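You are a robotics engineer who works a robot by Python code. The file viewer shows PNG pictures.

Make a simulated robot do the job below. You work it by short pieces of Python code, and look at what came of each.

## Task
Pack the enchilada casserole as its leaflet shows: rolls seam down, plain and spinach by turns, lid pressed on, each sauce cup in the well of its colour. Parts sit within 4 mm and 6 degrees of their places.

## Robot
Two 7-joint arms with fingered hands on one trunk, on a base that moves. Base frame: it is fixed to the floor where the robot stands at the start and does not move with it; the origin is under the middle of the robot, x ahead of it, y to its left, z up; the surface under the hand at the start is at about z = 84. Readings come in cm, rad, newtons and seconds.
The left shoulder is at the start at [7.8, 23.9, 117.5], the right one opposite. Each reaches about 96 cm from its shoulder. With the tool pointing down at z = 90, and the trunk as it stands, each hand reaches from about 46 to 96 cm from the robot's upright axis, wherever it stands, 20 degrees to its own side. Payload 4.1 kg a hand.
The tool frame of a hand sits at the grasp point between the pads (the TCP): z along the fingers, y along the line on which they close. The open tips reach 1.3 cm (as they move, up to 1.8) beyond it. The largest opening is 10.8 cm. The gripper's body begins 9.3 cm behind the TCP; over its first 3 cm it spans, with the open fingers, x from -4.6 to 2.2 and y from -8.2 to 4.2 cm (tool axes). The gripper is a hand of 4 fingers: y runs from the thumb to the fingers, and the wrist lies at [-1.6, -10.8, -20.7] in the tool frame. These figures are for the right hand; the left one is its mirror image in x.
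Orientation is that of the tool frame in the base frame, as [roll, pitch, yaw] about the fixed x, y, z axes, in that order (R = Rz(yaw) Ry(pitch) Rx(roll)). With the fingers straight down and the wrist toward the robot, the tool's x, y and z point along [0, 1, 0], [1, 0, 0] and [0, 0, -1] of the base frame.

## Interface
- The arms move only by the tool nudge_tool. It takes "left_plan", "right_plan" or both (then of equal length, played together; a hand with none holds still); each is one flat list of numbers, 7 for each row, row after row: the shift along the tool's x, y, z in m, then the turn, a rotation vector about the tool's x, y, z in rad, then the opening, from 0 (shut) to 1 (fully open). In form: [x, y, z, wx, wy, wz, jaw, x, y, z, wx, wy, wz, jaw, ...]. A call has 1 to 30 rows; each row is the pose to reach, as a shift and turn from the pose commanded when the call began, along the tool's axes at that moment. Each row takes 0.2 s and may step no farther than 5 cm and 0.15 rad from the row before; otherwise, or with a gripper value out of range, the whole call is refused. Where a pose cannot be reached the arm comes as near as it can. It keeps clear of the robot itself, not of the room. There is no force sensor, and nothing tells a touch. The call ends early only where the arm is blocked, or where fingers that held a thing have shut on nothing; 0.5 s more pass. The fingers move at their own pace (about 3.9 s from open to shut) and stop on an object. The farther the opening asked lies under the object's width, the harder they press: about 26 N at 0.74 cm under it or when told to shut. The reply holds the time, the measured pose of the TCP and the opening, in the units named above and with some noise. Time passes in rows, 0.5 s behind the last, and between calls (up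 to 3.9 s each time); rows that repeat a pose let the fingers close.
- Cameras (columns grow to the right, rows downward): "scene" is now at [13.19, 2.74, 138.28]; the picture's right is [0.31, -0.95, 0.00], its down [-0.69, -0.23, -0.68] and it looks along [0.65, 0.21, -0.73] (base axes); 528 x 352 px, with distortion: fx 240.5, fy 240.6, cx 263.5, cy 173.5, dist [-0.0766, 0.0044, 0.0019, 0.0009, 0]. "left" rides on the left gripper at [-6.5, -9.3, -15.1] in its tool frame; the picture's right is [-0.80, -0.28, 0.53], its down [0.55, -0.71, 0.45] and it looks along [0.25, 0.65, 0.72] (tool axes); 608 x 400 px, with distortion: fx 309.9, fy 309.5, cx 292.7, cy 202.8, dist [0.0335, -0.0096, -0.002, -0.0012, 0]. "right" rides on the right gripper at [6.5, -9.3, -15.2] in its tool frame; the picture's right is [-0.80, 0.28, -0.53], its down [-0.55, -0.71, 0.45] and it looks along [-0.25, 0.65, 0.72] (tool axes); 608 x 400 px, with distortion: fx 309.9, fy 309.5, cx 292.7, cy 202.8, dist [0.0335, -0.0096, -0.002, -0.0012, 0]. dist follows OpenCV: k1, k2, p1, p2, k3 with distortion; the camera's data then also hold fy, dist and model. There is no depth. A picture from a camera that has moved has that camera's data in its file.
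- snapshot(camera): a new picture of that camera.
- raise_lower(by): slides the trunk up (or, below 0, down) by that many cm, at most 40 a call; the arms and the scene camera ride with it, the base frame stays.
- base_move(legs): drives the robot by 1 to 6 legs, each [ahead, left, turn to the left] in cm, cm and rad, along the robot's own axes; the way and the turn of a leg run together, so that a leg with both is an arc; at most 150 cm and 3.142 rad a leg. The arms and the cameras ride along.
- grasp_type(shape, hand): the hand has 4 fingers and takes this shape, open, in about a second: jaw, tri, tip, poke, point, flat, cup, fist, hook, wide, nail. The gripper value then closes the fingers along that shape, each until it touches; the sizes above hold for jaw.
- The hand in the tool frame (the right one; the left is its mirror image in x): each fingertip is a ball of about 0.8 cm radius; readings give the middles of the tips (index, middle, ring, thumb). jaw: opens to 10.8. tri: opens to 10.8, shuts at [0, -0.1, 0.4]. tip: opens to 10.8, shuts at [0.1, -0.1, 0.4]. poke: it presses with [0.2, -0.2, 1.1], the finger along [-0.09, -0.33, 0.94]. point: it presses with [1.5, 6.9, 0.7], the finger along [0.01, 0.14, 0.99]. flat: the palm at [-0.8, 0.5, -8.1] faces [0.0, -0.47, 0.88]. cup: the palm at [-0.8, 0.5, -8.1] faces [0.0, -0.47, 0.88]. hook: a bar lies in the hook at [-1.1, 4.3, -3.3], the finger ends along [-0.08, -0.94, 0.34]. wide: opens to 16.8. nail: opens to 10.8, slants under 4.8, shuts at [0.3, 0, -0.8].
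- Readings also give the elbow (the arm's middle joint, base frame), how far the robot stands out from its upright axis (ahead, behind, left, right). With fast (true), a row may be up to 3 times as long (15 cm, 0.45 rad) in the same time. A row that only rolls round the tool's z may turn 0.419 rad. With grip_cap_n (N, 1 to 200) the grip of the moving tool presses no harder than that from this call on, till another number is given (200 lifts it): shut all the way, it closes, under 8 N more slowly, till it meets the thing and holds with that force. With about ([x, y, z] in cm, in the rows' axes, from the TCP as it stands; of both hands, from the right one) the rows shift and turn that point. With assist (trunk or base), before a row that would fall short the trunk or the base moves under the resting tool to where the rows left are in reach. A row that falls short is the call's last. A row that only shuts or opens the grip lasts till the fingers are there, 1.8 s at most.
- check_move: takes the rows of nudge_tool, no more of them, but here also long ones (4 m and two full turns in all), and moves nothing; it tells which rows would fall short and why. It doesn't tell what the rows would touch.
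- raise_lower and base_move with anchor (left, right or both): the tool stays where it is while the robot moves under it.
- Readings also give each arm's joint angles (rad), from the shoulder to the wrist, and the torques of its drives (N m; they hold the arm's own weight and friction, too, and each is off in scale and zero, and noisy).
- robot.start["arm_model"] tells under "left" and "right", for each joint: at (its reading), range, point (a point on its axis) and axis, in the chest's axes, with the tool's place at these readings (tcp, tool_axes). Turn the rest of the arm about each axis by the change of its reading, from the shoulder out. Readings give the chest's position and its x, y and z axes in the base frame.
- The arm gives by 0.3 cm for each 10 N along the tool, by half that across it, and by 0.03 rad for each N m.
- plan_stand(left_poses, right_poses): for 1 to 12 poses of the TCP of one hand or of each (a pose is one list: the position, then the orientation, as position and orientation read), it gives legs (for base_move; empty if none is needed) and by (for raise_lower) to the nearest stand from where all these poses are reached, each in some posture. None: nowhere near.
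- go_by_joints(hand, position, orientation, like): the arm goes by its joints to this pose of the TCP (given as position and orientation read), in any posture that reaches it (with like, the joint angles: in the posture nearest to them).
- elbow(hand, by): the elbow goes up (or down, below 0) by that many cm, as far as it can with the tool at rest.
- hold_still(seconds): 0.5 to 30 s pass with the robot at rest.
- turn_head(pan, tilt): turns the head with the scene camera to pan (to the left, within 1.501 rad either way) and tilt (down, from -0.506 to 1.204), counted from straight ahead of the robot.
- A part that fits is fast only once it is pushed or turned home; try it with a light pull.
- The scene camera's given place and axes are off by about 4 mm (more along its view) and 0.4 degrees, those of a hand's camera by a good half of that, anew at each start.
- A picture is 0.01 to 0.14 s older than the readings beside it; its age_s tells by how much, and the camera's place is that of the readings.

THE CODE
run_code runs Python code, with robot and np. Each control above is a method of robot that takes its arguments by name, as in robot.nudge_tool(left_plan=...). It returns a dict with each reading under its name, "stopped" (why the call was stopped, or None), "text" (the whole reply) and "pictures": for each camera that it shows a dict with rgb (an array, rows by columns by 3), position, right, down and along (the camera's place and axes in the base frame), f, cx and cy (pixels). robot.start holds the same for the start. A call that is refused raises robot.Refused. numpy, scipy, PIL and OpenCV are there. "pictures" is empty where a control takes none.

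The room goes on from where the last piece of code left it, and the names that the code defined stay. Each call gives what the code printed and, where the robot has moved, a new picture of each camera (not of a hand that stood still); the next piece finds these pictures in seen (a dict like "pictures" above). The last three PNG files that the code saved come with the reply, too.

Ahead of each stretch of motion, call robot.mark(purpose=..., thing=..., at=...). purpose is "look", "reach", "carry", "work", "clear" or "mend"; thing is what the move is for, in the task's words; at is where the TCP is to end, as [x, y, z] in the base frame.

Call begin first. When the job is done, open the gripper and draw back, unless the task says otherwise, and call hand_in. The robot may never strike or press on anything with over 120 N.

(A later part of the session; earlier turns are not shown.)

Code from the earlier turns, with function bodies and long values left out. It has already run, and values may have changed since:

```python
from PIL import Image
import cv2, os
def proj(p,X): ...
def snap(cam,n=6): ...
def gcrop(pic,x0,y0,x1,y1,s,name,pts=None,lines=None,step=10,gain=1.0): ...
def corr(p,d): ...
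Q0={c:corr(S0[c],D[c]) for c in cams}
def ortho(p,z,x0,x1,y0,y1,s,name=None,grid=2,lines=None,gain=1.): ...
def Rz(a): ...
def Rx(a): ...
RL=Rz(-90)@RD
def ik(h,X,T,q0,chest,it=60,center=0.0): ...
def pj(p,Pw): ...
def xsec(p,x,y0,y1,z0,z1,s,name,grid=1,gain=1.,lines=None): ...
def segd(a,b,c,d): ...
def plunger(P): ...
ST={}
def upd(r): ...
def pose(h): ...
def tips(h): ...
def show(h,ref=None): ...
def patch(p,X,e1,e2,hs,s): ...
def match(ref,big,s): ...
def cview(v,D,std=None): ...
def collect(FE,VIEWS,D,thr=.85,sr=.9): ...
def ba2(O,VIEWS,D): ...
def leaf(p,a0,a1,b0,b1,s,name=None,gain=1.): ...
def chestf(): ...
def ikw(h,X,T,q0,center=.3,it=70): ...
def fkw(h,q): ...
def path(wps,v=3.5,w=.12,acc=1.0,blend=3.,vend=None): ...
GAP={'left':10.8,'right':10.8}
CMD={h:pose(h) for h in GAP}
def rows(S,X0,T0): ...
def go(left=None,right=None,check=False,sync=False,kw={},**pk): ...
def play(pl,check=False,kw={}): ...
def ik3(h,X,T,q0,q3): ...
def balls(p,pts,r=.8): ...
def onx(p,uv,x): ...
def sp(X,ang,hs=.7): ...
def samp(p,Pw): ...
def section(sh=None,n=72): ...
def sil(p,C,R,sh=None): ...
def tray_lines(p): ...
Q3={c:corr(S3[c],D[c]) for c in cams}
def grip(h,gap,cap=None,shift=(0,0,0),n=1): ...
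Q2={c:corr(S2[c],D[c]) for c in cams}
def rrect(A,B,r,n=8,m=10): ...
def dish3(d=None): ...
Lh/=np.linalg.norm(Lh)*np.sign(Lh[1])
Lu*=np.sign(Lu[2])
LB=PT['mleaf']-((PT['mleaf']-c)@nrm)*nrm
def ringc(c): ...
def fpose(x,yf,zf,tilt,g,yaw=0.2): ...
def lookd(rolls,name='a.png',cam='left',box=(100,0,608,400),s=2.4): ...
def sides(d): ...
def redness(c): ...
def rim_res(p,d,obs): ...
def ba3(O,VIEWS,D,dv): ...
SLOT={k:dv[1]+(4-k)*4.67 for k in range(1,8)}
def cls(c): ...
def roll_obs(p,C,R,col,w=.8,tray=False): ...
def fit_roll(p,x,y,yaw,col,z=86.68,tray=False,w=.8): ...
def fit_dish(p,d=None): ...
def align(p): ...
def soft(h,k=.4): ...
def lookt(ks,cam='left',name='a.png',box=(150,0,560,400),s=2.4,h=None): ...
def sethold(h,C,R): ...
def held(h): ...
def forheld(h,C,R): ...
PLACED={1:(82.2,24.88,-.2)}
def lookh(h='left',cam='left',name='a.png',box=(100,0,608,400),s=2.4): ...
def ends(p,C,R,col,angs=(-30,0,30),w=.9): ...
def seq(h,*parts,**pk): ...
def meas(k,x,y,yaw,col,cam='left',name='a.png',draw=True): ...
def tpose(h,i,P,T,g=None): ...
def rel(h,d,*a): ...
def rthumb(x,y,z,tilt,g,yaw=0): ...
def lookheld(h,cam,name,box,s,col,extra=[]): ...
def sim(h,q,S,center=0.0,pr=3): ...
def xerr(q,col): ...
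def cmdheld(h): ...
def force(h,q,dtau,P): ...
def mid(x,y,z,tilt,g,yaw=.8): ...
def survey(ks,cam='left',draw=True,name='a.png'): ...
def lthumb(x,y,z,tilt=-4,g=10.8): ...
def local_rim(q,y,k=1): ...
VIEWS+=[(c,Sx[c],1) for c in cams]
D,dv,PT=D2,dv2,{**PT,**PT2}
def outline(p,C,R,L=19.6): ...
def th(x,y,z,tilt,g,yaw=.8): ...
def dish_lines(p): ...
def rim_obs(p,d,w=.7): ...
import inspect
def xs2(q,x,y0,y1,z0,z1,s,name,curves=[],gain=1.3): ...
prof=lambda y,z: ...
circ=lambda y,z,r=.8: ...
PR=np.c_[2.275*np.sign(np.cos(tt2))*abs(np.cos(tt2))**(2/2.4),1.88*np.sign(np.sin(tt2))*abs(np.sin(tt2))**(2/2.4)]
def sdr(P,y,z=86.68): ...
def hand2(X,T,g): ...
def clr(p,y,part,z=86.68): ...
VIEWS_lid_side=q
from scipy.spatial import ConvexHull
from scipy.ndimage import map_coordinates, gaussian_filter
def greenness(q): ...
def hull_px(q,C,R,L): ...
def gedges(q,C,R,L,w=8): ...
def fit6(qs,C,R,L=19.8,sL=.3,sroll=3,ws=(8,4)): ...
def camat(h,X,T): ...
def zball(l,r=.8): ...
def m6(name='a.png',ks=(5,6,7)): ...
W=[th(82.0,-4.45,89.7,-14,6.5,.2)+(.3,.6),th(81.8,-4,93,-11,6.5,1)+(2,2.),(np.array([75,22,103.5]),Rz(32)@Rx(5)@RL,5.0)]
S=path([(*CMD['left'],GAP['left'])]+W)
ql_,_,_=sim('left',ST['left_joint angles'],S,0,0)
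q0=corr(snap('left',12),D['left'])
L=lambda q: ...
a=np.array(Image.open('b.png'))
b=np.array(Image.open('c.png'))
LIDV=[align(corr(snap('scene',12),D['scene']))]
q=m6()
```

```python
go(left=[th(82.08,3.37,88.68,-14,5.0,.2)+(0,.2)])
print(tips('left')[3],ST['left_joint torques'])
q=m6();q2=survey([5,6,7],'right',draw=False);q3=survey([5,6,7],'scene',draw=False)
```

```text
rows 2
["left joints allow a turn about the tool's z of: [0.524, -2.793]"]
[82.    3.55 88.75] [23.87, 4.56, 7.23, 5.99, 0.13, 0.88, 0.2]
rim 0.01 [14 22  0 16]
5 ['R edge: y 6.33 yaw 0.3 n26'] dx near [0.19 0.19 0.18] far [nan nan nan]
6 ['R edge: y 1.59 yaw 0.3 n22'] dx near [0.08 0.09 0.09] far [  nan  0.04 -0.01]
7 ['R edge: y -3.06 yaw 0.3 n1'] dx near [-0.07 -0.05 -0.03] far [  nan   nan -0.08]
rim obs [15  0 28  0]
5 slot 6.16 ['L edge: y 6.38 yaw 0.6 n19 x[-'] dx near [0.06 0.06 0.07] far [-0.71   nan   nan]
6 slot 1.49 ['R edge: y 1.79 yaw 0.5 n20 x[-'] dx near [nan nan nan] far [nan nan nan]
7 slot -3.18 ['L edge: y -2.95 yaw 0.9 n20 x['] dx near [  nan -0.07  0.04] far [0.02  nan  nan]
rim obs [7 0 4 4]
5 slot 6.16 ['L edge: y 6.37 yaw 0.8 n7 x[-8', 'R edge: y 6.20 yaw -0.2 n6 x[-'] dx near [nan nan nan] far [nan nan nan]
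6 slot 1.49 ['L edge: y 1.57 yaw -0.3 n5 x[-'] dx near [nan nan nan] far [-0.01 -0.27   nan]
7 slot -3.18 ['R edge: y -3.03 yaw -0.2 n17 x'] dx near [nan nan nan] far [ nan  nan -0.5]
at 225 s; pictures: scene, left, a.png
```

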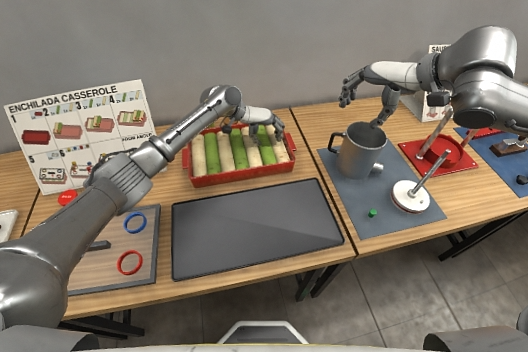

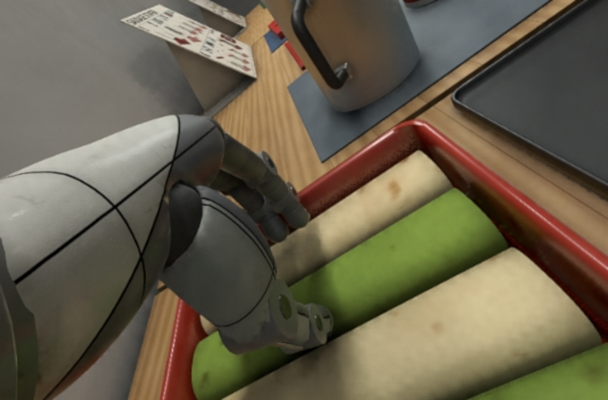

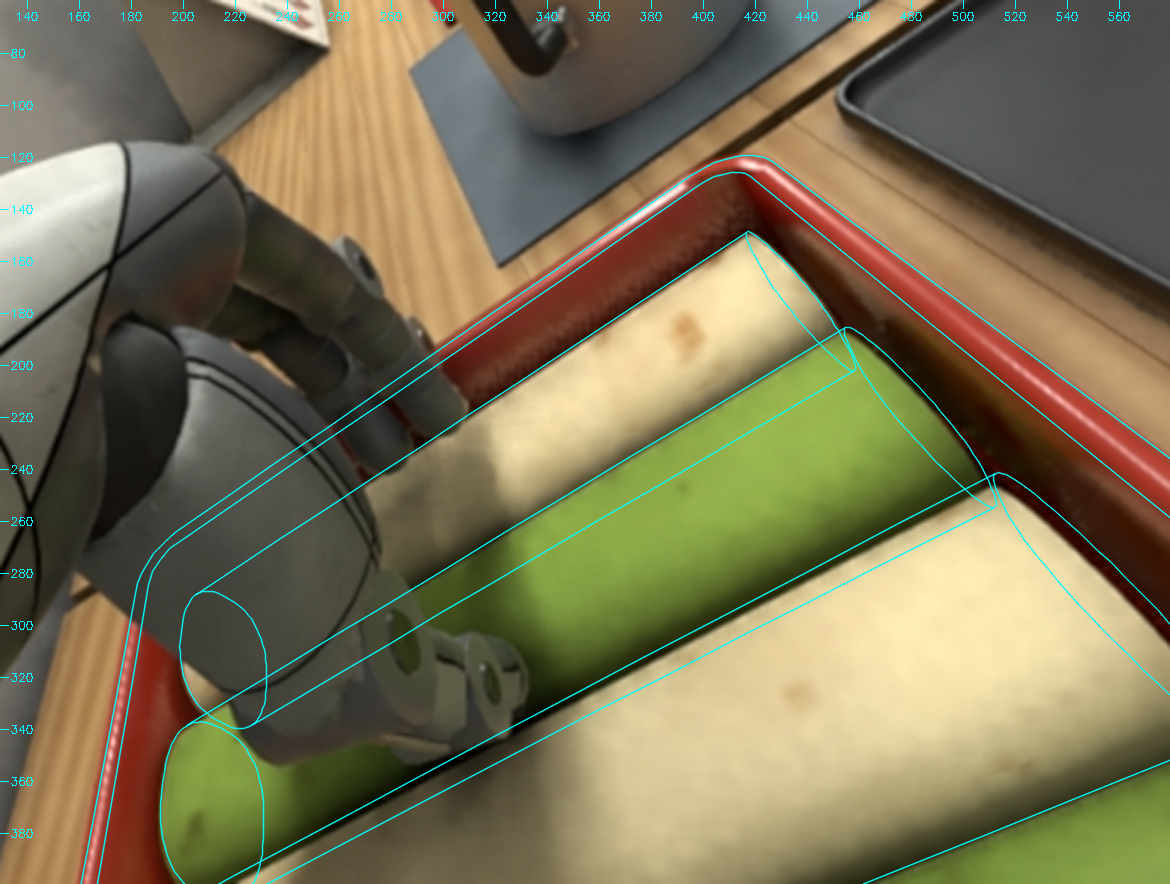

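```python
go(left=[th(82.1,3.18,88.67,-14,5.0,.2)+(0,.2)])
PLACED[7]=(82.08,-3.15,.3);PLACED[6]=(82.18,1.44,.3)
q=m6();q2=survey([5,6,7],'right',draw=False);q3=survey([5,6,7],'scene',draw=False)
def rect(cx,cy,yaw,a,b,z): return np.array([cx,cy,z])+np.array([[-a,-b,0],[a,-b,0],[a,b,0],[-a,b,0],[-a,-b,0]])@Rz(yaw).T
p=LIDV[0]
ortho(p,85.7,40,80,32,78,22,'b.png',lines=[rect(55.15,55.1,-1.3,11.55,17.45,0)],gain=1.3)
gcrop(p,10,170,175,310,7,'c.png',step=10,gain=1.4)
```

```text
rows 1
["left joints allow a turn about the tool's z of: [0.524, -2.793]"]
rim 0.0 [14 22  0 14]
5 ['R edge: y 6.35 yaw 0.3 n28'] dx near [0.19 0.19  nan] far [nan nan nan]
6 ['L edge: y 1.10 yaw 0.3 n27', 'R edge: y 1.30 yaw 0.5 n22'] dx near [0.07 0.08 0.08] far [0.1  0.01 0.  ]
7 ['R edge: y -3.34 yaw 0.4 n1'] dx near [-0.07 -0.05 -0.03] far [  nan   nan -0.06]
rim obs [14  0 27  0]
5 slot 6.16 ['L edge: y 6.38 yaw 0.7 n21 x[-'] dx near [0.07 0.06 0.07] far [nan nan nan]
6 slot 1.49 ['R edge: y 1.50 yaw 0.7 n21 x[-'] dx near [ 0. nan nan] far [nan nan nan]
7 slot -3.18 ['L edge: y -3.32 yaw 0.5 n20 x[', 'R edge: y -2.71 yaw 0.2 n8 x[-'] dx near [  nan -0.07  0.09] far [-0.01   nan   nan]
rim obs [10  0  4  4]
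5 slot 6.16 [] dx near [nan nan nan] far [0.49  nan  nan]
6 slot 1.49 [] dx near [nan nan nan] far [-0.05 -0.02   nan]
7 slot -3.18 ['R edge: y -3.28 yaw 0.4 n18 x['] dx near [nan nan nan] far [  nan -0.44 -0.49]
at 226 s; pictures: scene, a.png, b.png, c.png
```

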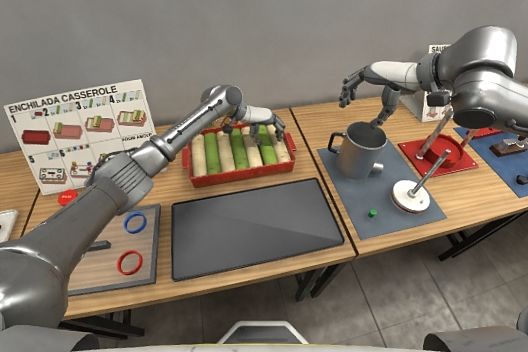

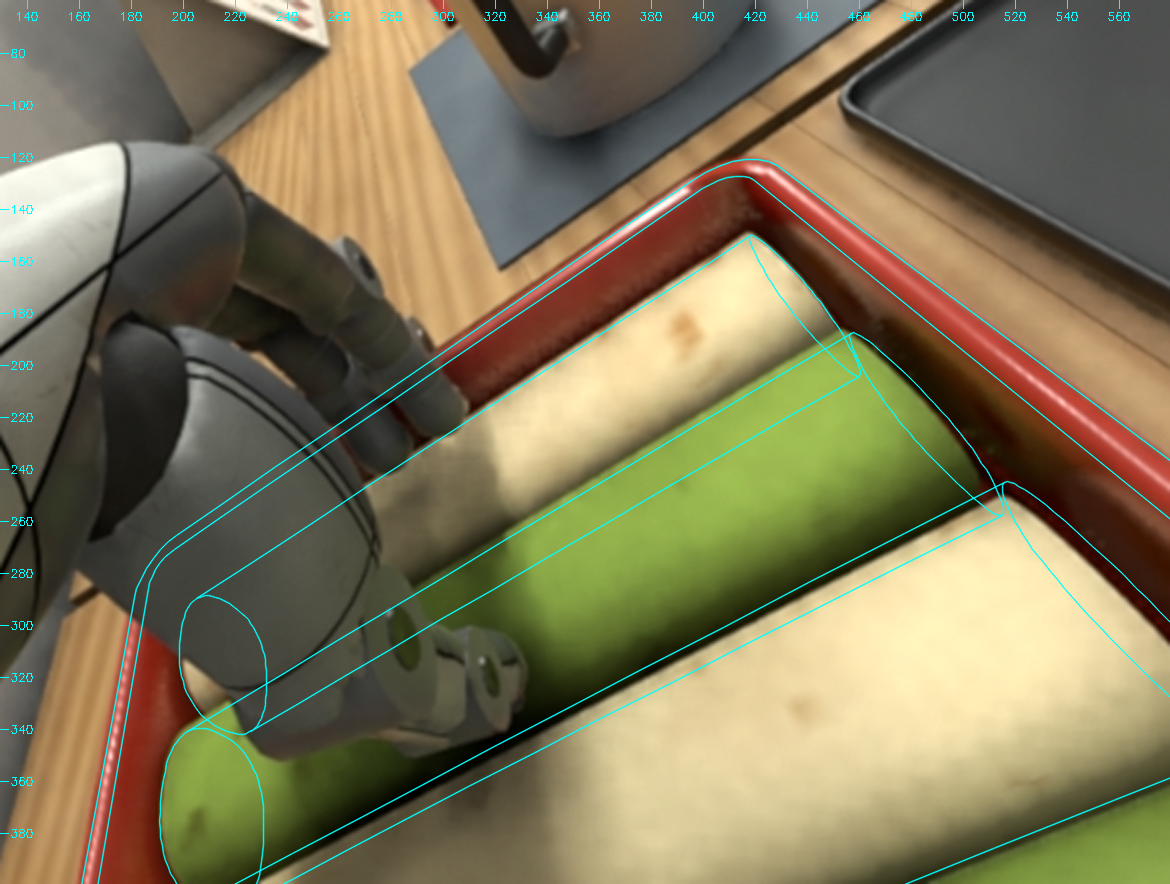

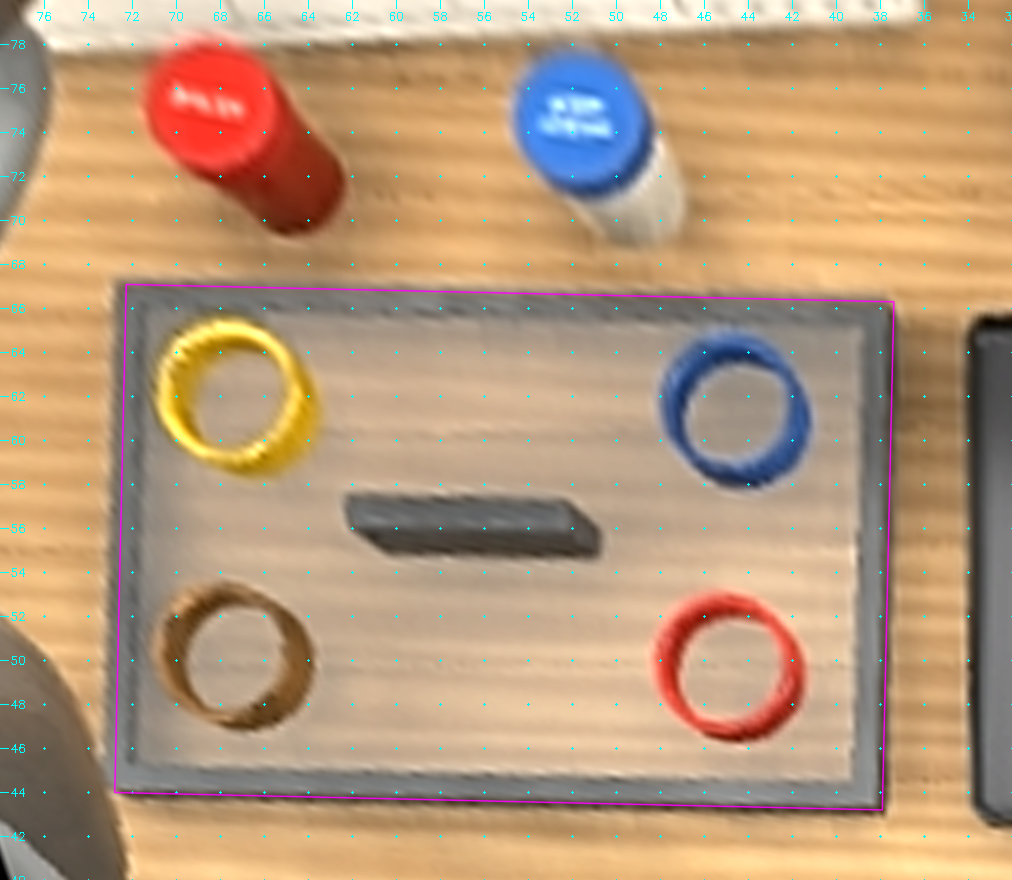

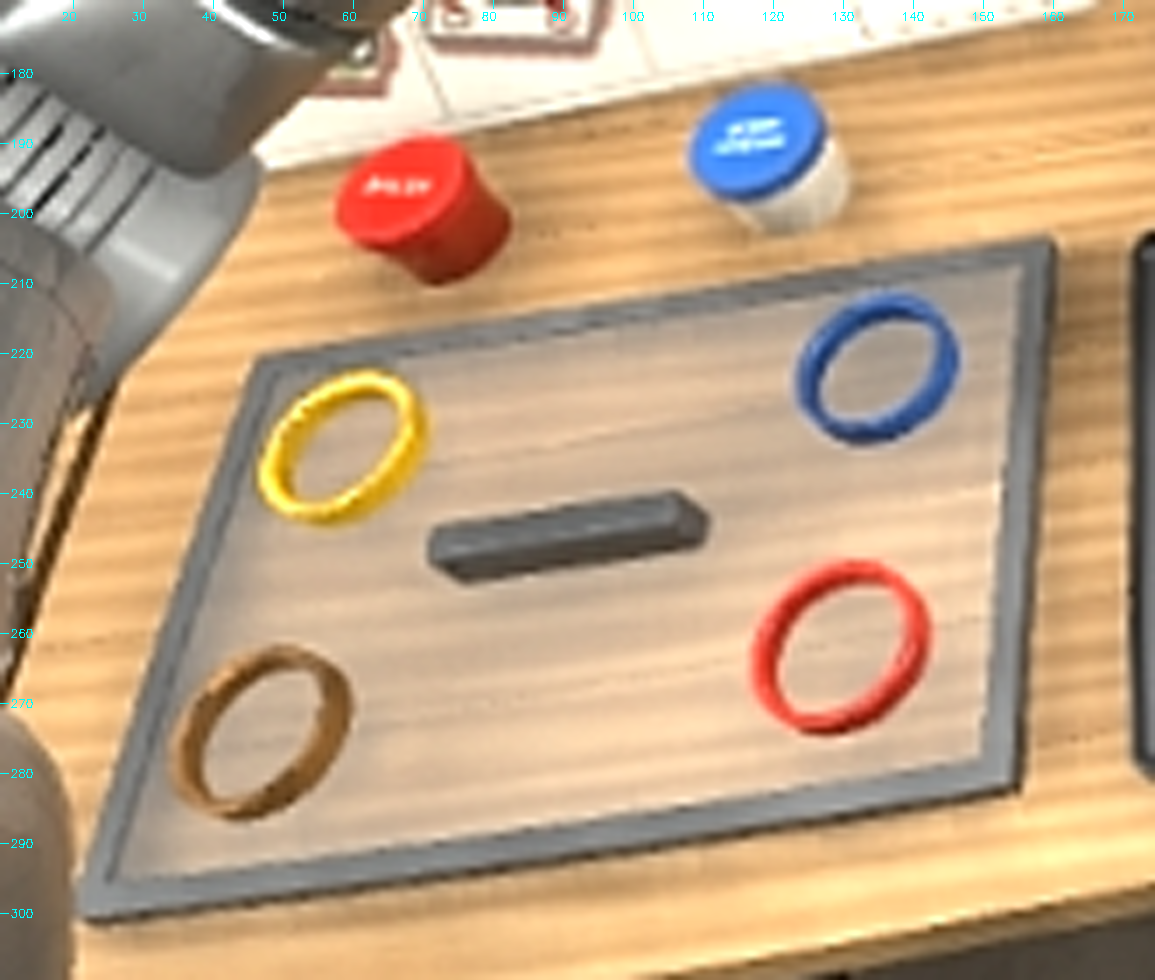

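```python
import types
g=dict(globals())
print([k for k,v in g.items() if isinstance(v,types.FunctionType)])
pics={k:v for k,v in g.items() if isinstance(v,dict) and 'rgb' in v}
for k,v in g.items():
    if isinstance(v,dict) and 'rgb' not in v:
        for kk,vv in v.items():
            if isinstance(vv,dict) and 'rgb' in vv: pics[k+'.'+str(kk)]=vv
for i,v in enumerate(VIEWS): pics['V%d'%i]=v[1]
LP=np.array([[90,42,101.],[85,72,91]])
for k,v in pics.items():
    o=[]
    for P in LP:
        d=P-v['position']
        if d@v['along']>.5*np.linalg.norm(d):
            u=proj(v,P)[0];H,W_=v['rgb'].shape[:2]
            if 0<u[0]<W_ and 0<u[1]<H: o.append((round(float(d@v['along']/v['f']),3),np.round(u).tolist()))
    if o and min(a[0] for a in o)<.22: print(k,o)
print([k for k,v in g.items() if not isinstance(v,(types.FunctionType,types.ModuleType)) and k not in pics and not k.startswith('_')])
```

```text
['crop', 'least_squares', 'Kof', 'Rof', 'proj', 'ray', 'onz', 'tri', 'snap', 'gcrop', 'corr', 'ba', 'ortho', 'fk', 'Rz', 'Rx', 'Ry', 'eul', 'rodr', 'fkj', 'ik', 'walk', 'pj', 'xsec', 'segd', 'plunger', 'upd', 'pose', 'tips', 'show', 'patch', 'match', 'cview', 'collect', 'ba2', 'leaf', 'chestf', 'ikw', 'fkw', 'path', 'rows', 'go', 'play', 'ik3', 'balls', 'circ', 'onx', 'sp', 'samp', 'section', 'sil', 'outline', 'tray_lines', 'grip', 'rrect', 'dish3', 'dish_lines', 'map_coordinates', 'ringc', 'prof', 'fpose', 'lookd', 'sides', 'redness', 'rim_obs', 'rim_res', 'ba3', 'cls', 'roll_obs', 'fit_roll', 'fit_dish', 'align', 'soft', 'lookt', 'sethold', 'held', 'forheld', 'lookh', 'ends', 'seq', 'meas', 'tpose', 'rel', 'rthumb', 'lookheld', 'sim', 'xerr', 'cmdheld', '_outline', 'force', 'mid', 'survey', 'lthumb', 'local_rim', 'th', 'f', 'xs2', 'sdr', 'hand2', 'clr', 'gaussian_filter',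 'greenness', 'hull_px', 'gedges', 'fit6', 'camat', 'brentq', 'zball', 'm6', 'L', 'rect']
v [(0.167, [248.0, 88.0]), (0.204, [171.0, 229.0])]
S3r [(0.178, [395.0, 52.0])]
q7 [(0.177, [395.0, 52.0])]
VIEWS_lid_side [(0.157, [559.0, 108.0]), (0.241, [458.0, 62.0])]
S0.left [(0.167, [248.0, 88.0]), (0.204, [171.0, 229.0])]
Q0.left [(0.168, [249.0, 87.0]), (0.205, [172.0, 228.0])]
S2.left [(0.153, [324.0, 180.0]), (0.176, [238.0, 342.0])]
Q2.left [(0.153, [325.0, 179.0]), (0.176, [240.0, 340.0])]
S3.right [(0.178, [395.0, 52.0])]
Q3.right [(0.177, [395.0, 52.0])]
S4.right [(0.178, [395.0, 51.0])]
Q4.right [(0.177, [395.0, 51.0])]
Sx.right [(0.202, [142.0, 14.0])]
V1 [(0.167, [248.0, 88.0]), (0.204, [171.0, 229.0])]
V2 [(0.153, [324.0, 180.0]), (0.176, [238.0, 342.0])]
V7 [(0.178, [395.0, 52.0])]
V9 [(0.178, [395.0, 52.0])]
V12 [(0.178, [395.0, 51.0])]
V18 [(0.202, [142.0, 14.0])]
['robot', 'seen', 'P', 'k', 'Rot', 'S0', 'C0', 'o', 'X', 'r', 'cams', 'OBS', 'D', 'Q0', 'AM', 'h', 'z', 'RD', 'RR', 'RL', 'MOD', 'Slerp', 'PR', 'PL', 'st', 'ch', 'qg', 'best', 'PP', 'n', 'T', 'b', 'PL0', 'PL1', 'hd', 'H', 'Pw', 'ST', 'S2', 'Q2', 'ex', 'ey', 'ez', 'LB', 'Lu', 'Lh', 'FE', 'a', 'VIEWS', 'STD', 'O', 'PT', 'SD', 'GAP', 'CMD', 'XW', 'TW', 'qW', 'e', 'mg', 's', 'X0', 'res', 'yaw', 'tl', 'seed', 'dv', 'pm', 'zl', 'ym', 'S3', 'Q3', 'tp', 'man', 'SH', 'ROLL', 'T1', 'S4', 'DISH', 'Q4', 'HC', 'Cw', 'Rw', 'LP', 'nrm', 'ims', 'im', 'sl', 'off', 'xs', 'ys', 'pr', 'pg', 'SLOT', 'RT', 'D2', 'dv2', 'PT2', 'col', 'G2', 'HELD', 'Rd', 'PLACED', 'C', 'j', 'qs', 'Tt', 'HO', 'TLh', 'TRh', 'Lpre', 'Rhov', 'yy', 'Xa', 'Ta', 'S', 'cc', 'W', 'S2_', 'RWAIT', 'SR', 'SL', 'dx', 'xc', 'R', 'tau0', 'Sx', 'G7', 'x', 'y', 'R0', 'tt', 'cv', 'tt2', 'yr', 'tilt', 'g', 'zf', 'f0', 'xf', 'yf', 'cam', 'WR', 'WL', 'qr', 'ql_',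 'W2', 'qr2', 'ConvexHull', 'F', 'Tl', 'tb', 'cur', 'w0', 'nm', 'cor', 'WRo', 'i', 'l', 'Pn', 'Pf', 'xt', 'LIDV']
at 226 s; pictures: none, as the robot has not moved
```

```python
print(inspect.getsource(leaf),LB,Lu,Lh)
v=Q2['left'];gcrop(v,150,110,480,400,3.4,'a.png',step=20,gain=1.2)
gcrop(VIEWS_lid_side,430,0,608,150,6.5,'b.png',step=20,gain=1.1)
```

```text
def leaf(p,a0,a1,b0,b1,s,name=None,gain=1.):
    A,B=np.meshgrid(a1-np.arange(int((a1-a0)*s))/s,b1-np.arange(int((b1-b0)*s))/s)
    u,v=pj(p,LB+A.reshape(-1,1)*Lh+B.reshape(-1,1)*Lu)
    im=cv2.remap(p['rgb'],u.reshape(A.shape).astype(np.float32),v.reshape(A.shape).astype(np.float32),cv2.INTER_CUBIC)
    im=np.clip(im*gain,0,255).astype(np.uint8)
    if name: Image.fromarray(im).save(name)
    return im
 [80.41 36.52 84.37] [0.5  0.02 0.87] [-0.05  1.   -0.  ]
at 226 s; pictures: a.png, b.png
```

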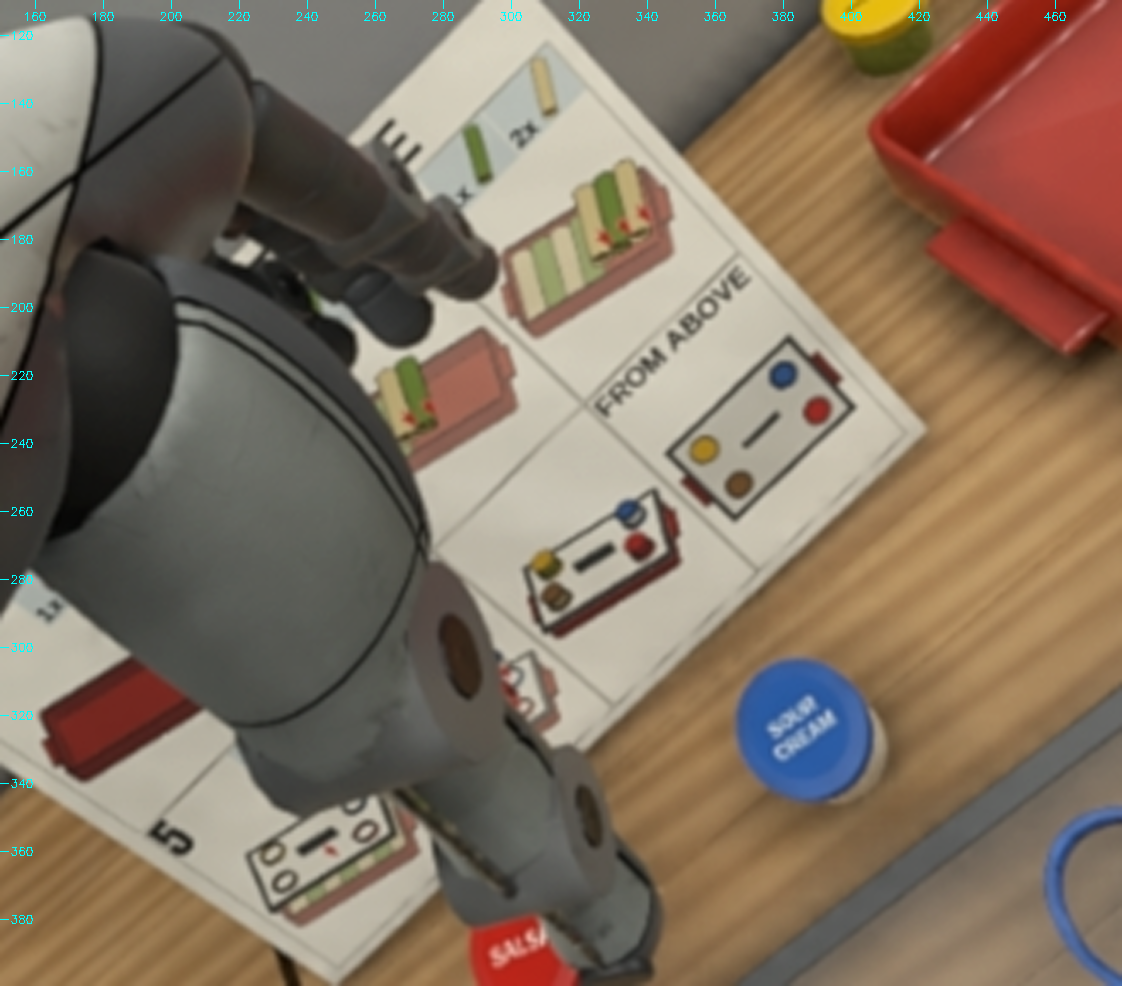

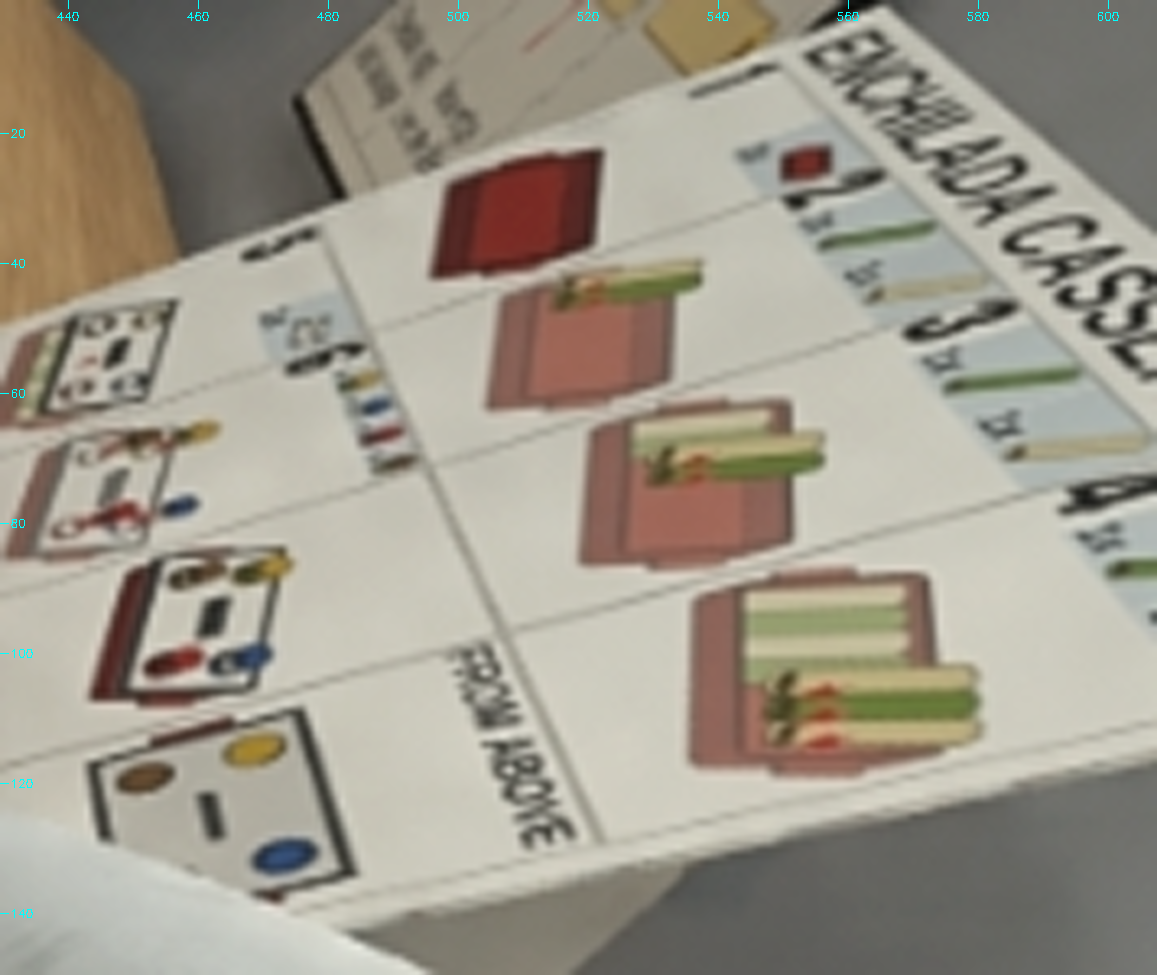

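```python
vs=[Q2['left'],VIEWS_lid_side,Q3['right'],Q0['left']]
ims=[leaf(v,0,11,14,24,50) for v in vs]
Image.fromarray(np.r_[np.c_['1',ims[0],ims[1]],np.c_['1',ims[2],ims[3]]]).save('a.png')
```

```text
at 226 s; pictures: a.png
```

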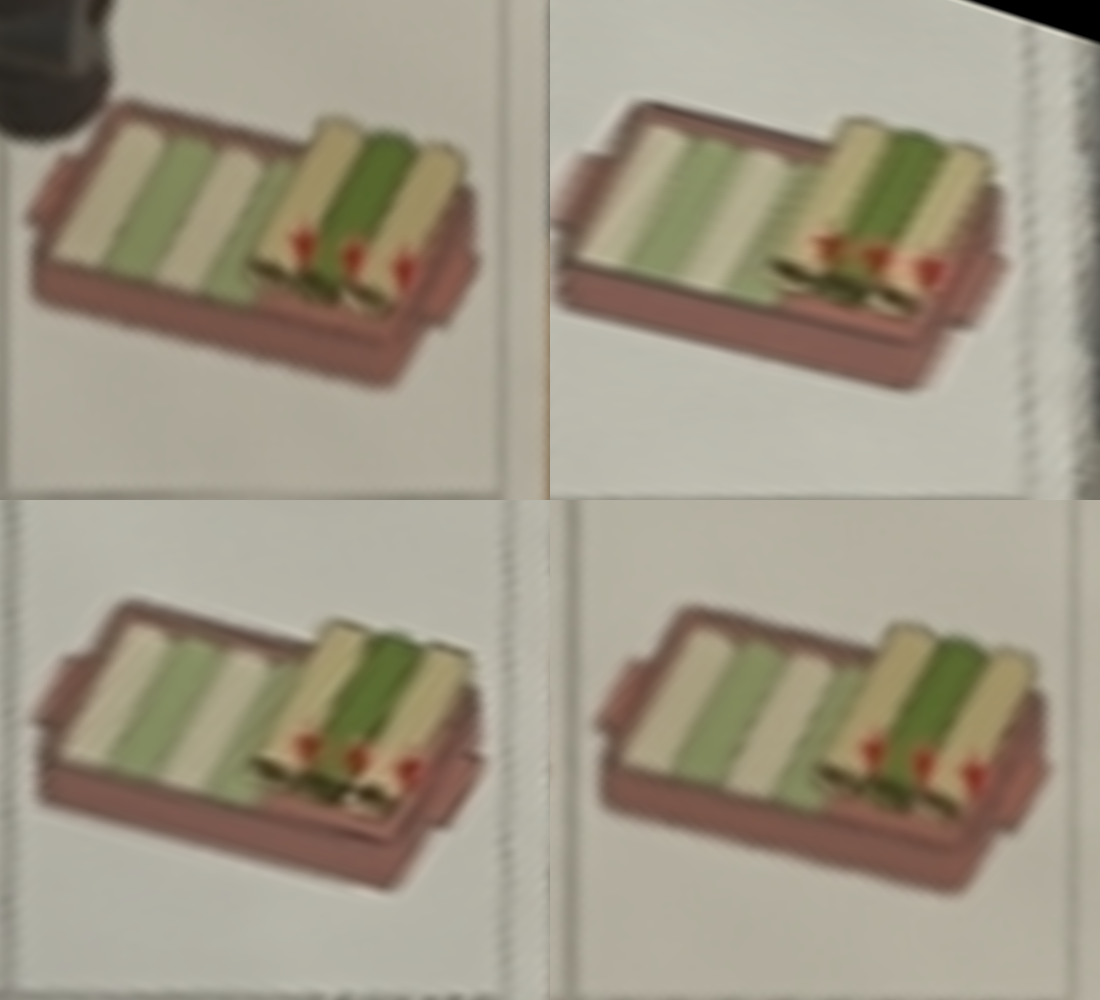

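```python
def rr_(a,b,r,z):
    t=np.linspace(0,np.pi/2,6);o=[]
    for k,(sx,sy) in enumerate([(1,1),(-1,1),(-1,-1),(1,-1)]): o.append(np.c_[sx*(a-r)+r*np.cos(t+k*np.pi/2),sy*(b-r)+r*np.sin(t+k*np.pi/2),0*t+z])
    return np.concatenate(o)
def step4fit(v,a0,tag):
    cn=LB+np.array([[0.6,15.6],[11,15.6],[11,22.5],[.6,22.5]])@np.array([Lh,Lu]);uv=proj(v,cn);u0,v0=np.floor(uv.min(0)).astype(int);u1,v1=np.ceil(uv.max(0)).astype(int)
    img=v['rgb'][v0:v1,u0:u1].astype(float);Hh,Ww=img.shape[:2];SS=14
    def rend(x,mask=False):
        a,b,s,az,el,p,lift,sg,ow,sh,sv,rc,pz=x
        def P2(P):
            P=np.array(P,float);d=P[:,0]*np.cos(az)+P[:,1]*np.sin(az);U=(-P[:,1]*np.cos(az)+P[:,0]*np.sin(az))*s;V=(d*np.sin(el)+P[:,2]*np.cos(el))*s*sv
            w=np.array(pj(v,LB+(a-U-sh*V)[:,None]*Lh+(b+V)[:,None]*Lu)).T
            return ((w-[u0,v0]+.5)*SS-.5)
        I=np.zeros((Hh*SS,Ww*SS),np.uint8)
        def F(im,P,l,grow=0):
            w=P2(P)
            if grow:
                e=P2([[0,0,0],[np.sin(az),-np.cos(az),0],[0,0,1/np.cos(el)]]);t=np.arange(10)*np.pi/5
                w=w[ConvexHull(w).vertices];w=(w[:,None]+grow*(np.cos(t)[:,None]*(e[1]-e[0])+np.sin(t)[:,None]*(e[2]-e[0]))).reshape(-1,2)
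            cv2.fillConvexPoly(im,cv2.convexHull(np.round(w*16).astype(np.int32)),l,8,4)
        A,B=11.21,17.3;box=lambda y0,y1,z0,z1:[[xx,yy,zz] for xx in(-4.3,4.3) for yy in(y0,y1) for zz in(z0,z1)]
        F(I,box(B,B+2.2,2.9,3.6),1,ow);F(I,box(B,B+2.2,2.9,3.6),2)
        hull=np.r_[rr_(A,B,rc,0),rr_(A,B,rc,5.6)];F(I,hull,1,ow);F(I,hull,3)
        F(I,[[xx,-B,zz] for xx in(-A+.4,A-rc) for zz in(0,5.6)],4)
        F(I,rr_(A,B,rc,5.6),5);J=np.full_like(I,6);F(J,rr_(A-.7,B-.7,.5,.65),7)
        def roll(im,k,z,l):
            C=np.array([0,(4-k)*p,z]);E=lambda Q:np.r_[np.c_[np.full(len(Q),-9.92),Q],np.c_[np.full(len(Q),9.92),Q]]+C
            F(im,E(PR[::6]),l+3,ow);F(im,E(PR[::6]),l);F(im,E(PR[[55,70,85]]),l+1);F(im,E(PR[[85,100,115,130]]),l+2)
            F(im,np.c_[np.full(40,-9.92),PR[::6]]+C,24)
        for k in(1,2,3,4): roll(J,k,2.53,8 if k%2 else 12)
        M=np.zeros_like(I);F(M,rr_(A-.7,B-.7,.5,5.6),1);I[M>0]=J[M>0]
        F(I,box(-B,-B-2.2,2.9,3.6),1,ow);F(I,box(-B,-B-2.2,2.9,3.6),4);F(I,box(-B,-B-2.2,3.59,3.6),2)
        for k in(5,6,7): roll(I,k,2.53+lift,16 if k%2 else 20)
        if mask:
            M=np.zeros_like(I);F(M,np.r_[hull,box(-16,-3,9,13),[[10,-16,13],[10,-3,13]]],1,1.6)
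            F(M,[[xx,yy,zz] for xx in(-11,-6) for yy in(-1.5,-16.5) for zz in(lift,lift+4.5)],0)
            F(M,box(-B-.3,-B-2.6,2.9,3.6),0,1.2);F(M,box(B+1,B+2.6,2.9,3.6),0,1.3)
            return cv2.resize(M.astype(np.float32),(Ww,Hh),interpolation=cv2.INTER_AREA)>.5
        Fr=np.zeros((Hh*2*Ww*2,25),np.float32);idx=(np.arange(Hh*SS)[:,None]//7*Ww*2+np.arange(Ww*SS)//7)*25+I
        Fr=np.bincount(idx.ravel(),minlength=Fr.size).reshape(Hh*2,Ww*2,25)/49.
        Fr=gaussian_filter(Fr,(2*abs(sg),2*abs(sg),0));return Fr.reshape(Hh,2,Ww,2,25).mean((1,3))
    x=np.array([a0,18.6,.222,.36,.78,4.67,7.,.6,.1,0,1,1.,0]);st=np.array([.02,.02,.001,.005,.01,.03,.1,.03,.04,.005,.01,.2,1]);x0=x.copy()
    def res(x,full=False):
        Fr=rend(x);A_=Fr[mk];c=np.linalg.solve(A_.T@A_+.01*np.eye(25),A_.T@img[mk]+.01*80)
        if full: return Fr@c
        return np.r_[(A_@c-img[mk]).ravel(),(x[9]-0)/.001,(x[10]-1)/.002,(x[11]-1)/.03,x[12]]
    for it in range(16):
        if it in(0,5,9): mk=rend(x,True)
        r=res(x);Jm=np.array([(res(x+np.eye(13)[k]*st[k])-res(x-np.eye(13)[k]*st[k]))/2 for k in range(13)]).T
        w=1/np.sqrt(1+(r/12)**2);w[-4:]=1;Hs=(Jm*w[:,None]).T@Jm;lam=np.ones(13)*10
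        if it<4: lam[[5,7,8]]=1e5
        x=x-np.linalg.solve(Hs+np.diag(lam),Jm.T@(w*r))*st;x[8]=np.clip(x[8],.05,.3)
    print(tag,np.round(x,3).tolist(),'rms %.1f'%r[:-4].std(),'sd p %.3f'%(np.sqrt(np.linalg.inv(Hs+np.eye(13))[5,5])*r[:-4].std()*st[5]))
    o=np.c_['1',img,res(x,True),128+3*(res(x,True)-img)*mk[...,None]]
    return cv2.resize(np.clip(o,0,255).astype(np.uint8),(1200,330),interpolation=cv2.INTER_CUBIC)
import time;t0=time.time()
outs=[step4fit(v,a,i) for i,(v,a) in enumerate(zip(vs,(5.95,6.4,5.85,5.55)))];print(time.time()-t0)
Image.fromarray(np.concatenate(outs)).save('a.png')
```

```text
0 [5.951, 18.642, 0.228, 0.354, 0.738, 4.675, 6.007, 0.624, 0.086, 0.003, 0.999, 1.841, 0.0] rms 8.8 sd p 0.009
1 [6.458, 18.601, 0.227, 0.343, 0.738, 4.731, 6.245, 0.404, 0.113, 0.016, 1.003, 1.687, 0.0] rms 4.6 sd p 0.003
2 [5.841, 18.642, 0.224, 0.354, 0.76, 4.746, 6.569, 0.418, 0.161, 0.01, 0.978, 1.572, 0.0] rms 4.9 sd p 0.006
3 [5.55, 18.55, 0.225, 0.352, 0.762, 4.746, 6.74, 0.602, 0.1, 0.009, 0.971, 1.671, 0.0] rms 3.8 sd p 0.005
29.295501470565796
at 226 s; pictures: a.png
```

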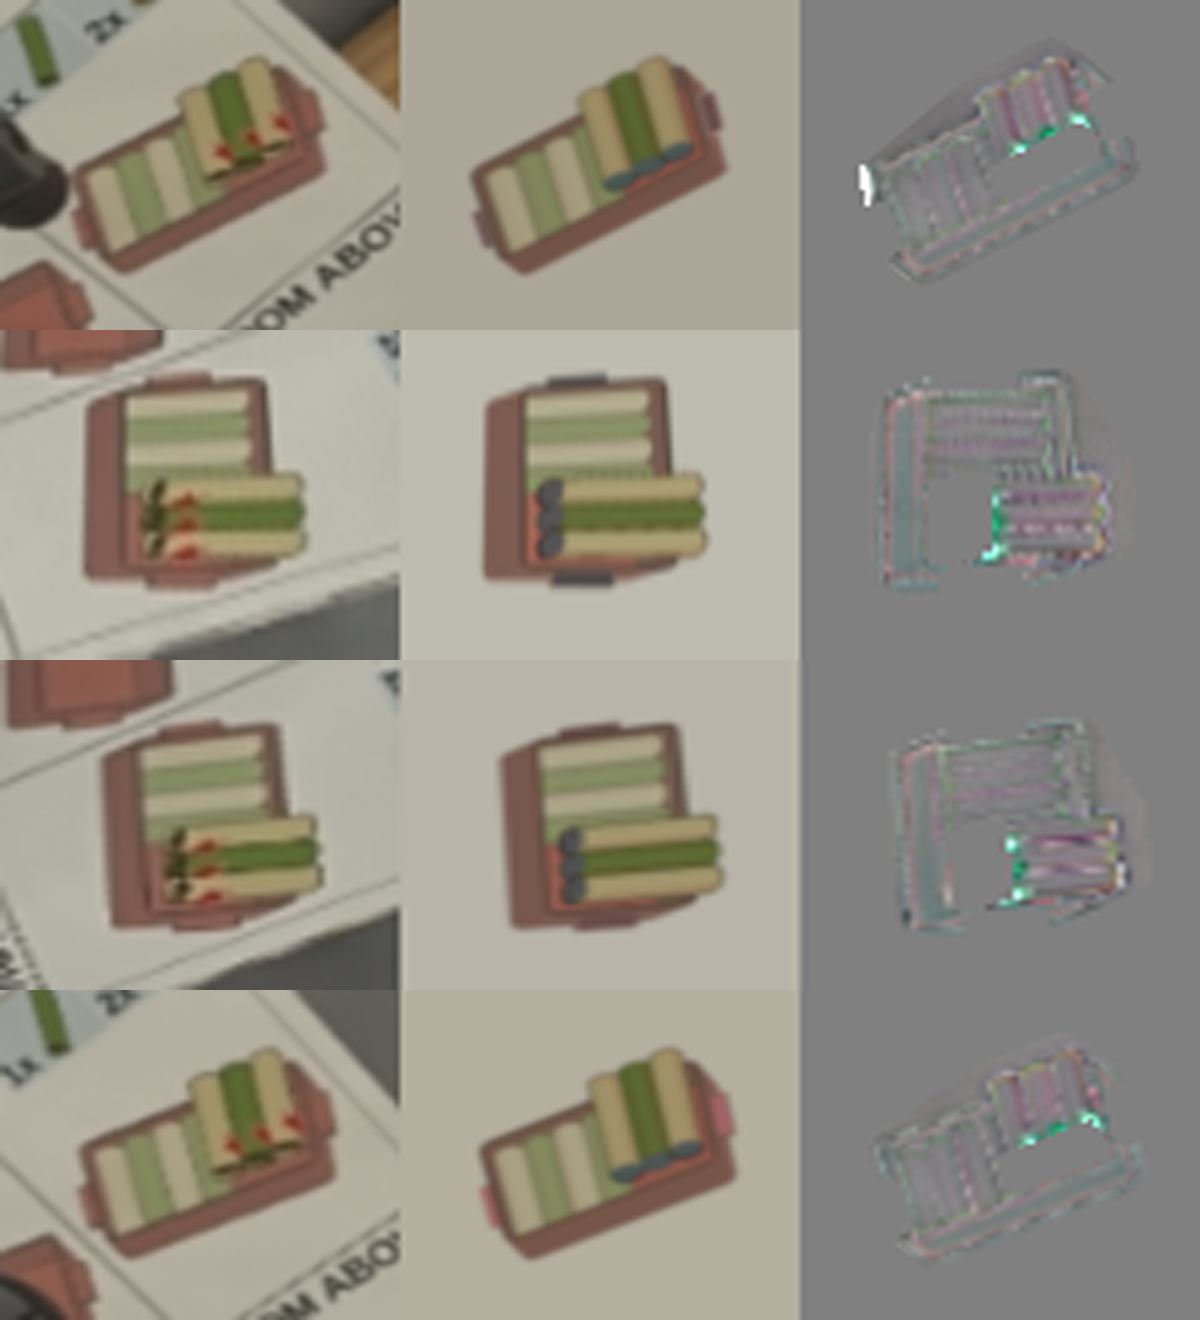

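```python
SLOT={k:10.83+(4-k)*4.71 for k in range(1,8)};print(SLOT)
robot.mark(purpose='work',thing='fifth roll, even out the row',at=[81.5,6.15,88.6])
S=seq('left',[th(82.1,3.75,89.0,-14,5.0,.2)+(.3,.5),th(82.0,4.2,90.5,-12,4.8,.2)+(.8,1.2),mid(81.95,6.33,90.2,-.7,2.75,.2)+(.5,2.),mid(81.95,6.33,88.6,-.7,2.75,.2)+(.1,.5),mid(81.95,6.31,87.95,-.7,2.75,.2)+(0,.3)])
play({'left':S});print(tips('left'),ST['left_joint torques'])
PLACED[7]=(82.08,-3.3,.3);PLACED[6]=(82.18,1.33,.3)
q=m6(ks=(4,5,6,7));q2=survey([5,6,7],'right',draw=False)
```

```text
{1: 24.96, 2: 20.25, 3: 15.54, 4: 10.83, 5: 6.12, 6: 1.4100000000000001, 7: -3.299999999999999}
rows 16
["left joints allow a turn about the tool's z of: [0.524, -2.967]"]
[[80.93  3.93 88.44]
 [82.74  3.84 88.59]
 [84.45  3.84 88.95]
 [81.77  8.32 88.54]] [18.88, 5.08, 4.83, 2.38, -0.35, 0.0, 0.0]
rim 0.01 [14 34  0 18]
4 ['L edge: y 10.92 yaw 0.3 n1', 'R edge: y 10.91 yaw 0.3 n2'] dx near [0.14 0.15 0.14] far [nan nan nan]
5 ['L edge: y 5.95 yaw 0.2 n27', 'R edge: y 6.29 yaw 0.2 n15'] dx near [0.18 0.18 0.18] far [0.18 0.15 0.17]
6 ['R edge: y 1.25 yaw 0.4 n16'] dx near [0.07 0.07 0.06] far [nan nan nan]
7 ['R edge: y -3.43 yaw 0.2 n1'] dx near [-0.07 -0.05 -0.05] far [nan nan nan]
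rim obs [26  0 33  0]
5 slot 6.12 ['L edge: y 6.35 yaw 0.6 n17 x[-'] dx near [0.05 0.05 0.07] far [nan nan nan]
6 slot 1.41 ['R edge: y 1.44 yaw 0.5 n30 x[-'] dx near [  nan -0.11   nan] far [nan nan nan]
7 slot -3.30 ['L edge: y -3.36 yaw 0.6 n34 x['] dx near [  nan -0.07  0.06] far [-0.04 -0.07 -0.05]
at 230 s; pictures: scene, left, a.png
```

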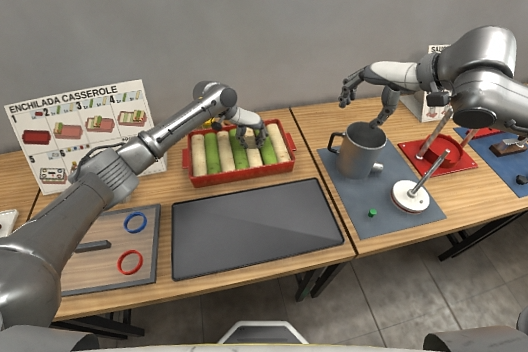

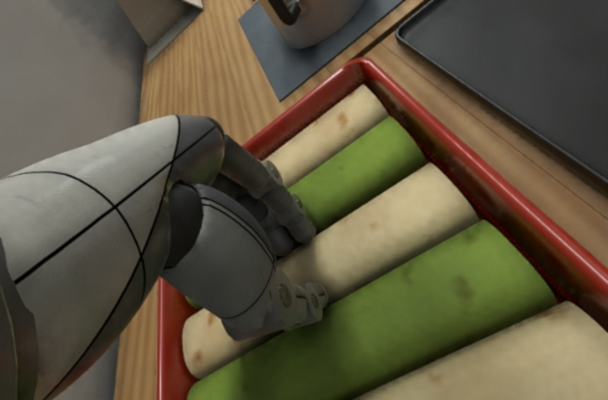

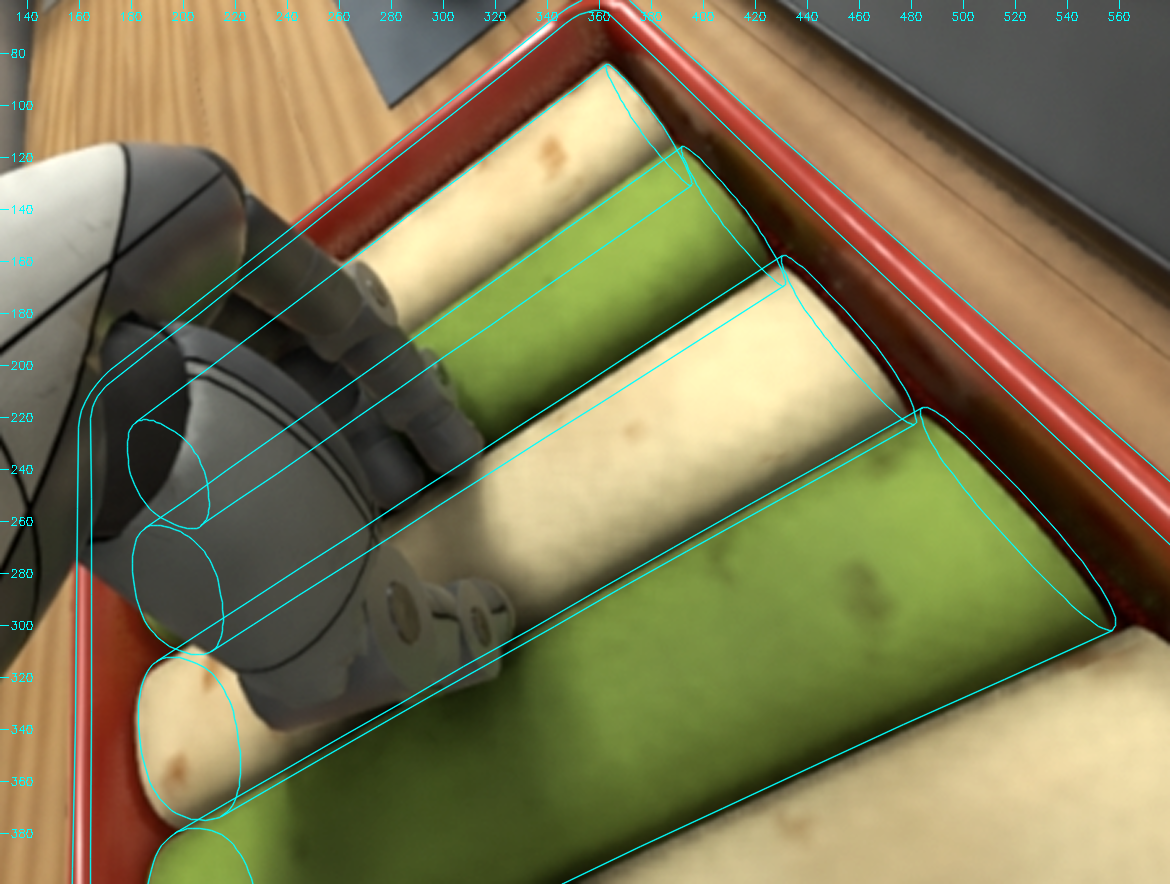

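```python
go(left=[mid(81.68,6.15,87.92,-.7,2.75,.2)+(0,.15)])
print(tips('left'),ST['left_joint torques'])
PLACED[5]=(82.1,6.15,.3)
q=m6(ks=(4,5,6,7));q2=survey([1,3,5,6,7],'right',draw=False)
```

```text
rows 3
["left joints allow a turn about the tool's z of: [0.524, -2.967]"]
[[80.66  4.   88.5 ]
 [82.67  3.97 88.53]
 [84.35  4.38 88.91]
 [81.66  8.34 88.61]] [15.58, 4.07, 3.78, 2.87, 0.51, -0.27, 0.19]
rim 0.01 [15 34  0 17]
4 ['L edge: y 10.92 yaw 0.3 n1', 'R edge: y 10.90 yaw 0.2 n2'] dx near [0.14 0.15 0.14] far [nan nan nan]
5 ['L edge: y 5.96 yaw 0.2 n26', 'R edge: y 6.26 yaw 0.1 n15'] dx near [0.19 0.16 0.15] far [0.08 0.16 0.22]
6 ['L edge: y 0.76 yaw 0.2 n5 ', 'R edge: y 1.24 yaw 0.3 n15'] dx near [0.06 0.07 0.06] far [nan nan nan]
7 ['R edge: y -3.43 yaw 0.2 n1'] dx near [-0.06 -0.06 -0.05] far [nan nan nan]
rim obs [26  0 30  0]
1 slot 24.96 ['L edge: y 24.73 yaw 0.2 n34 x['] dx near [nan nan nan] far [0.03 0.01 0.2 ]
3 slot 15.54 ['L edge: y 15.55 yaw 0.8 n22 x['] dx near [ 0.02 -0.09  0.04] far [nan nan nan]
5 slot 6.12 ['L edge: y 6.33 yaw 0.5 n18 x[-'] dx near [ 0.05 -0.02  0.06] far [nan nan nan]
6 slot 1.41 ['R edge: y 1.44 yaw 0.6 n31 x[-'] dx near [ 0.01 -0.13   nan] far [nan nan nan]
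7 slot -3.30 ['L edge: y -3.37 yaw 0.6 n33 x['] dx near [  nan -0.12  0.06] far [-0.04 -0.07 -0.08]
at 231 s; pictures: scene, a.png
```

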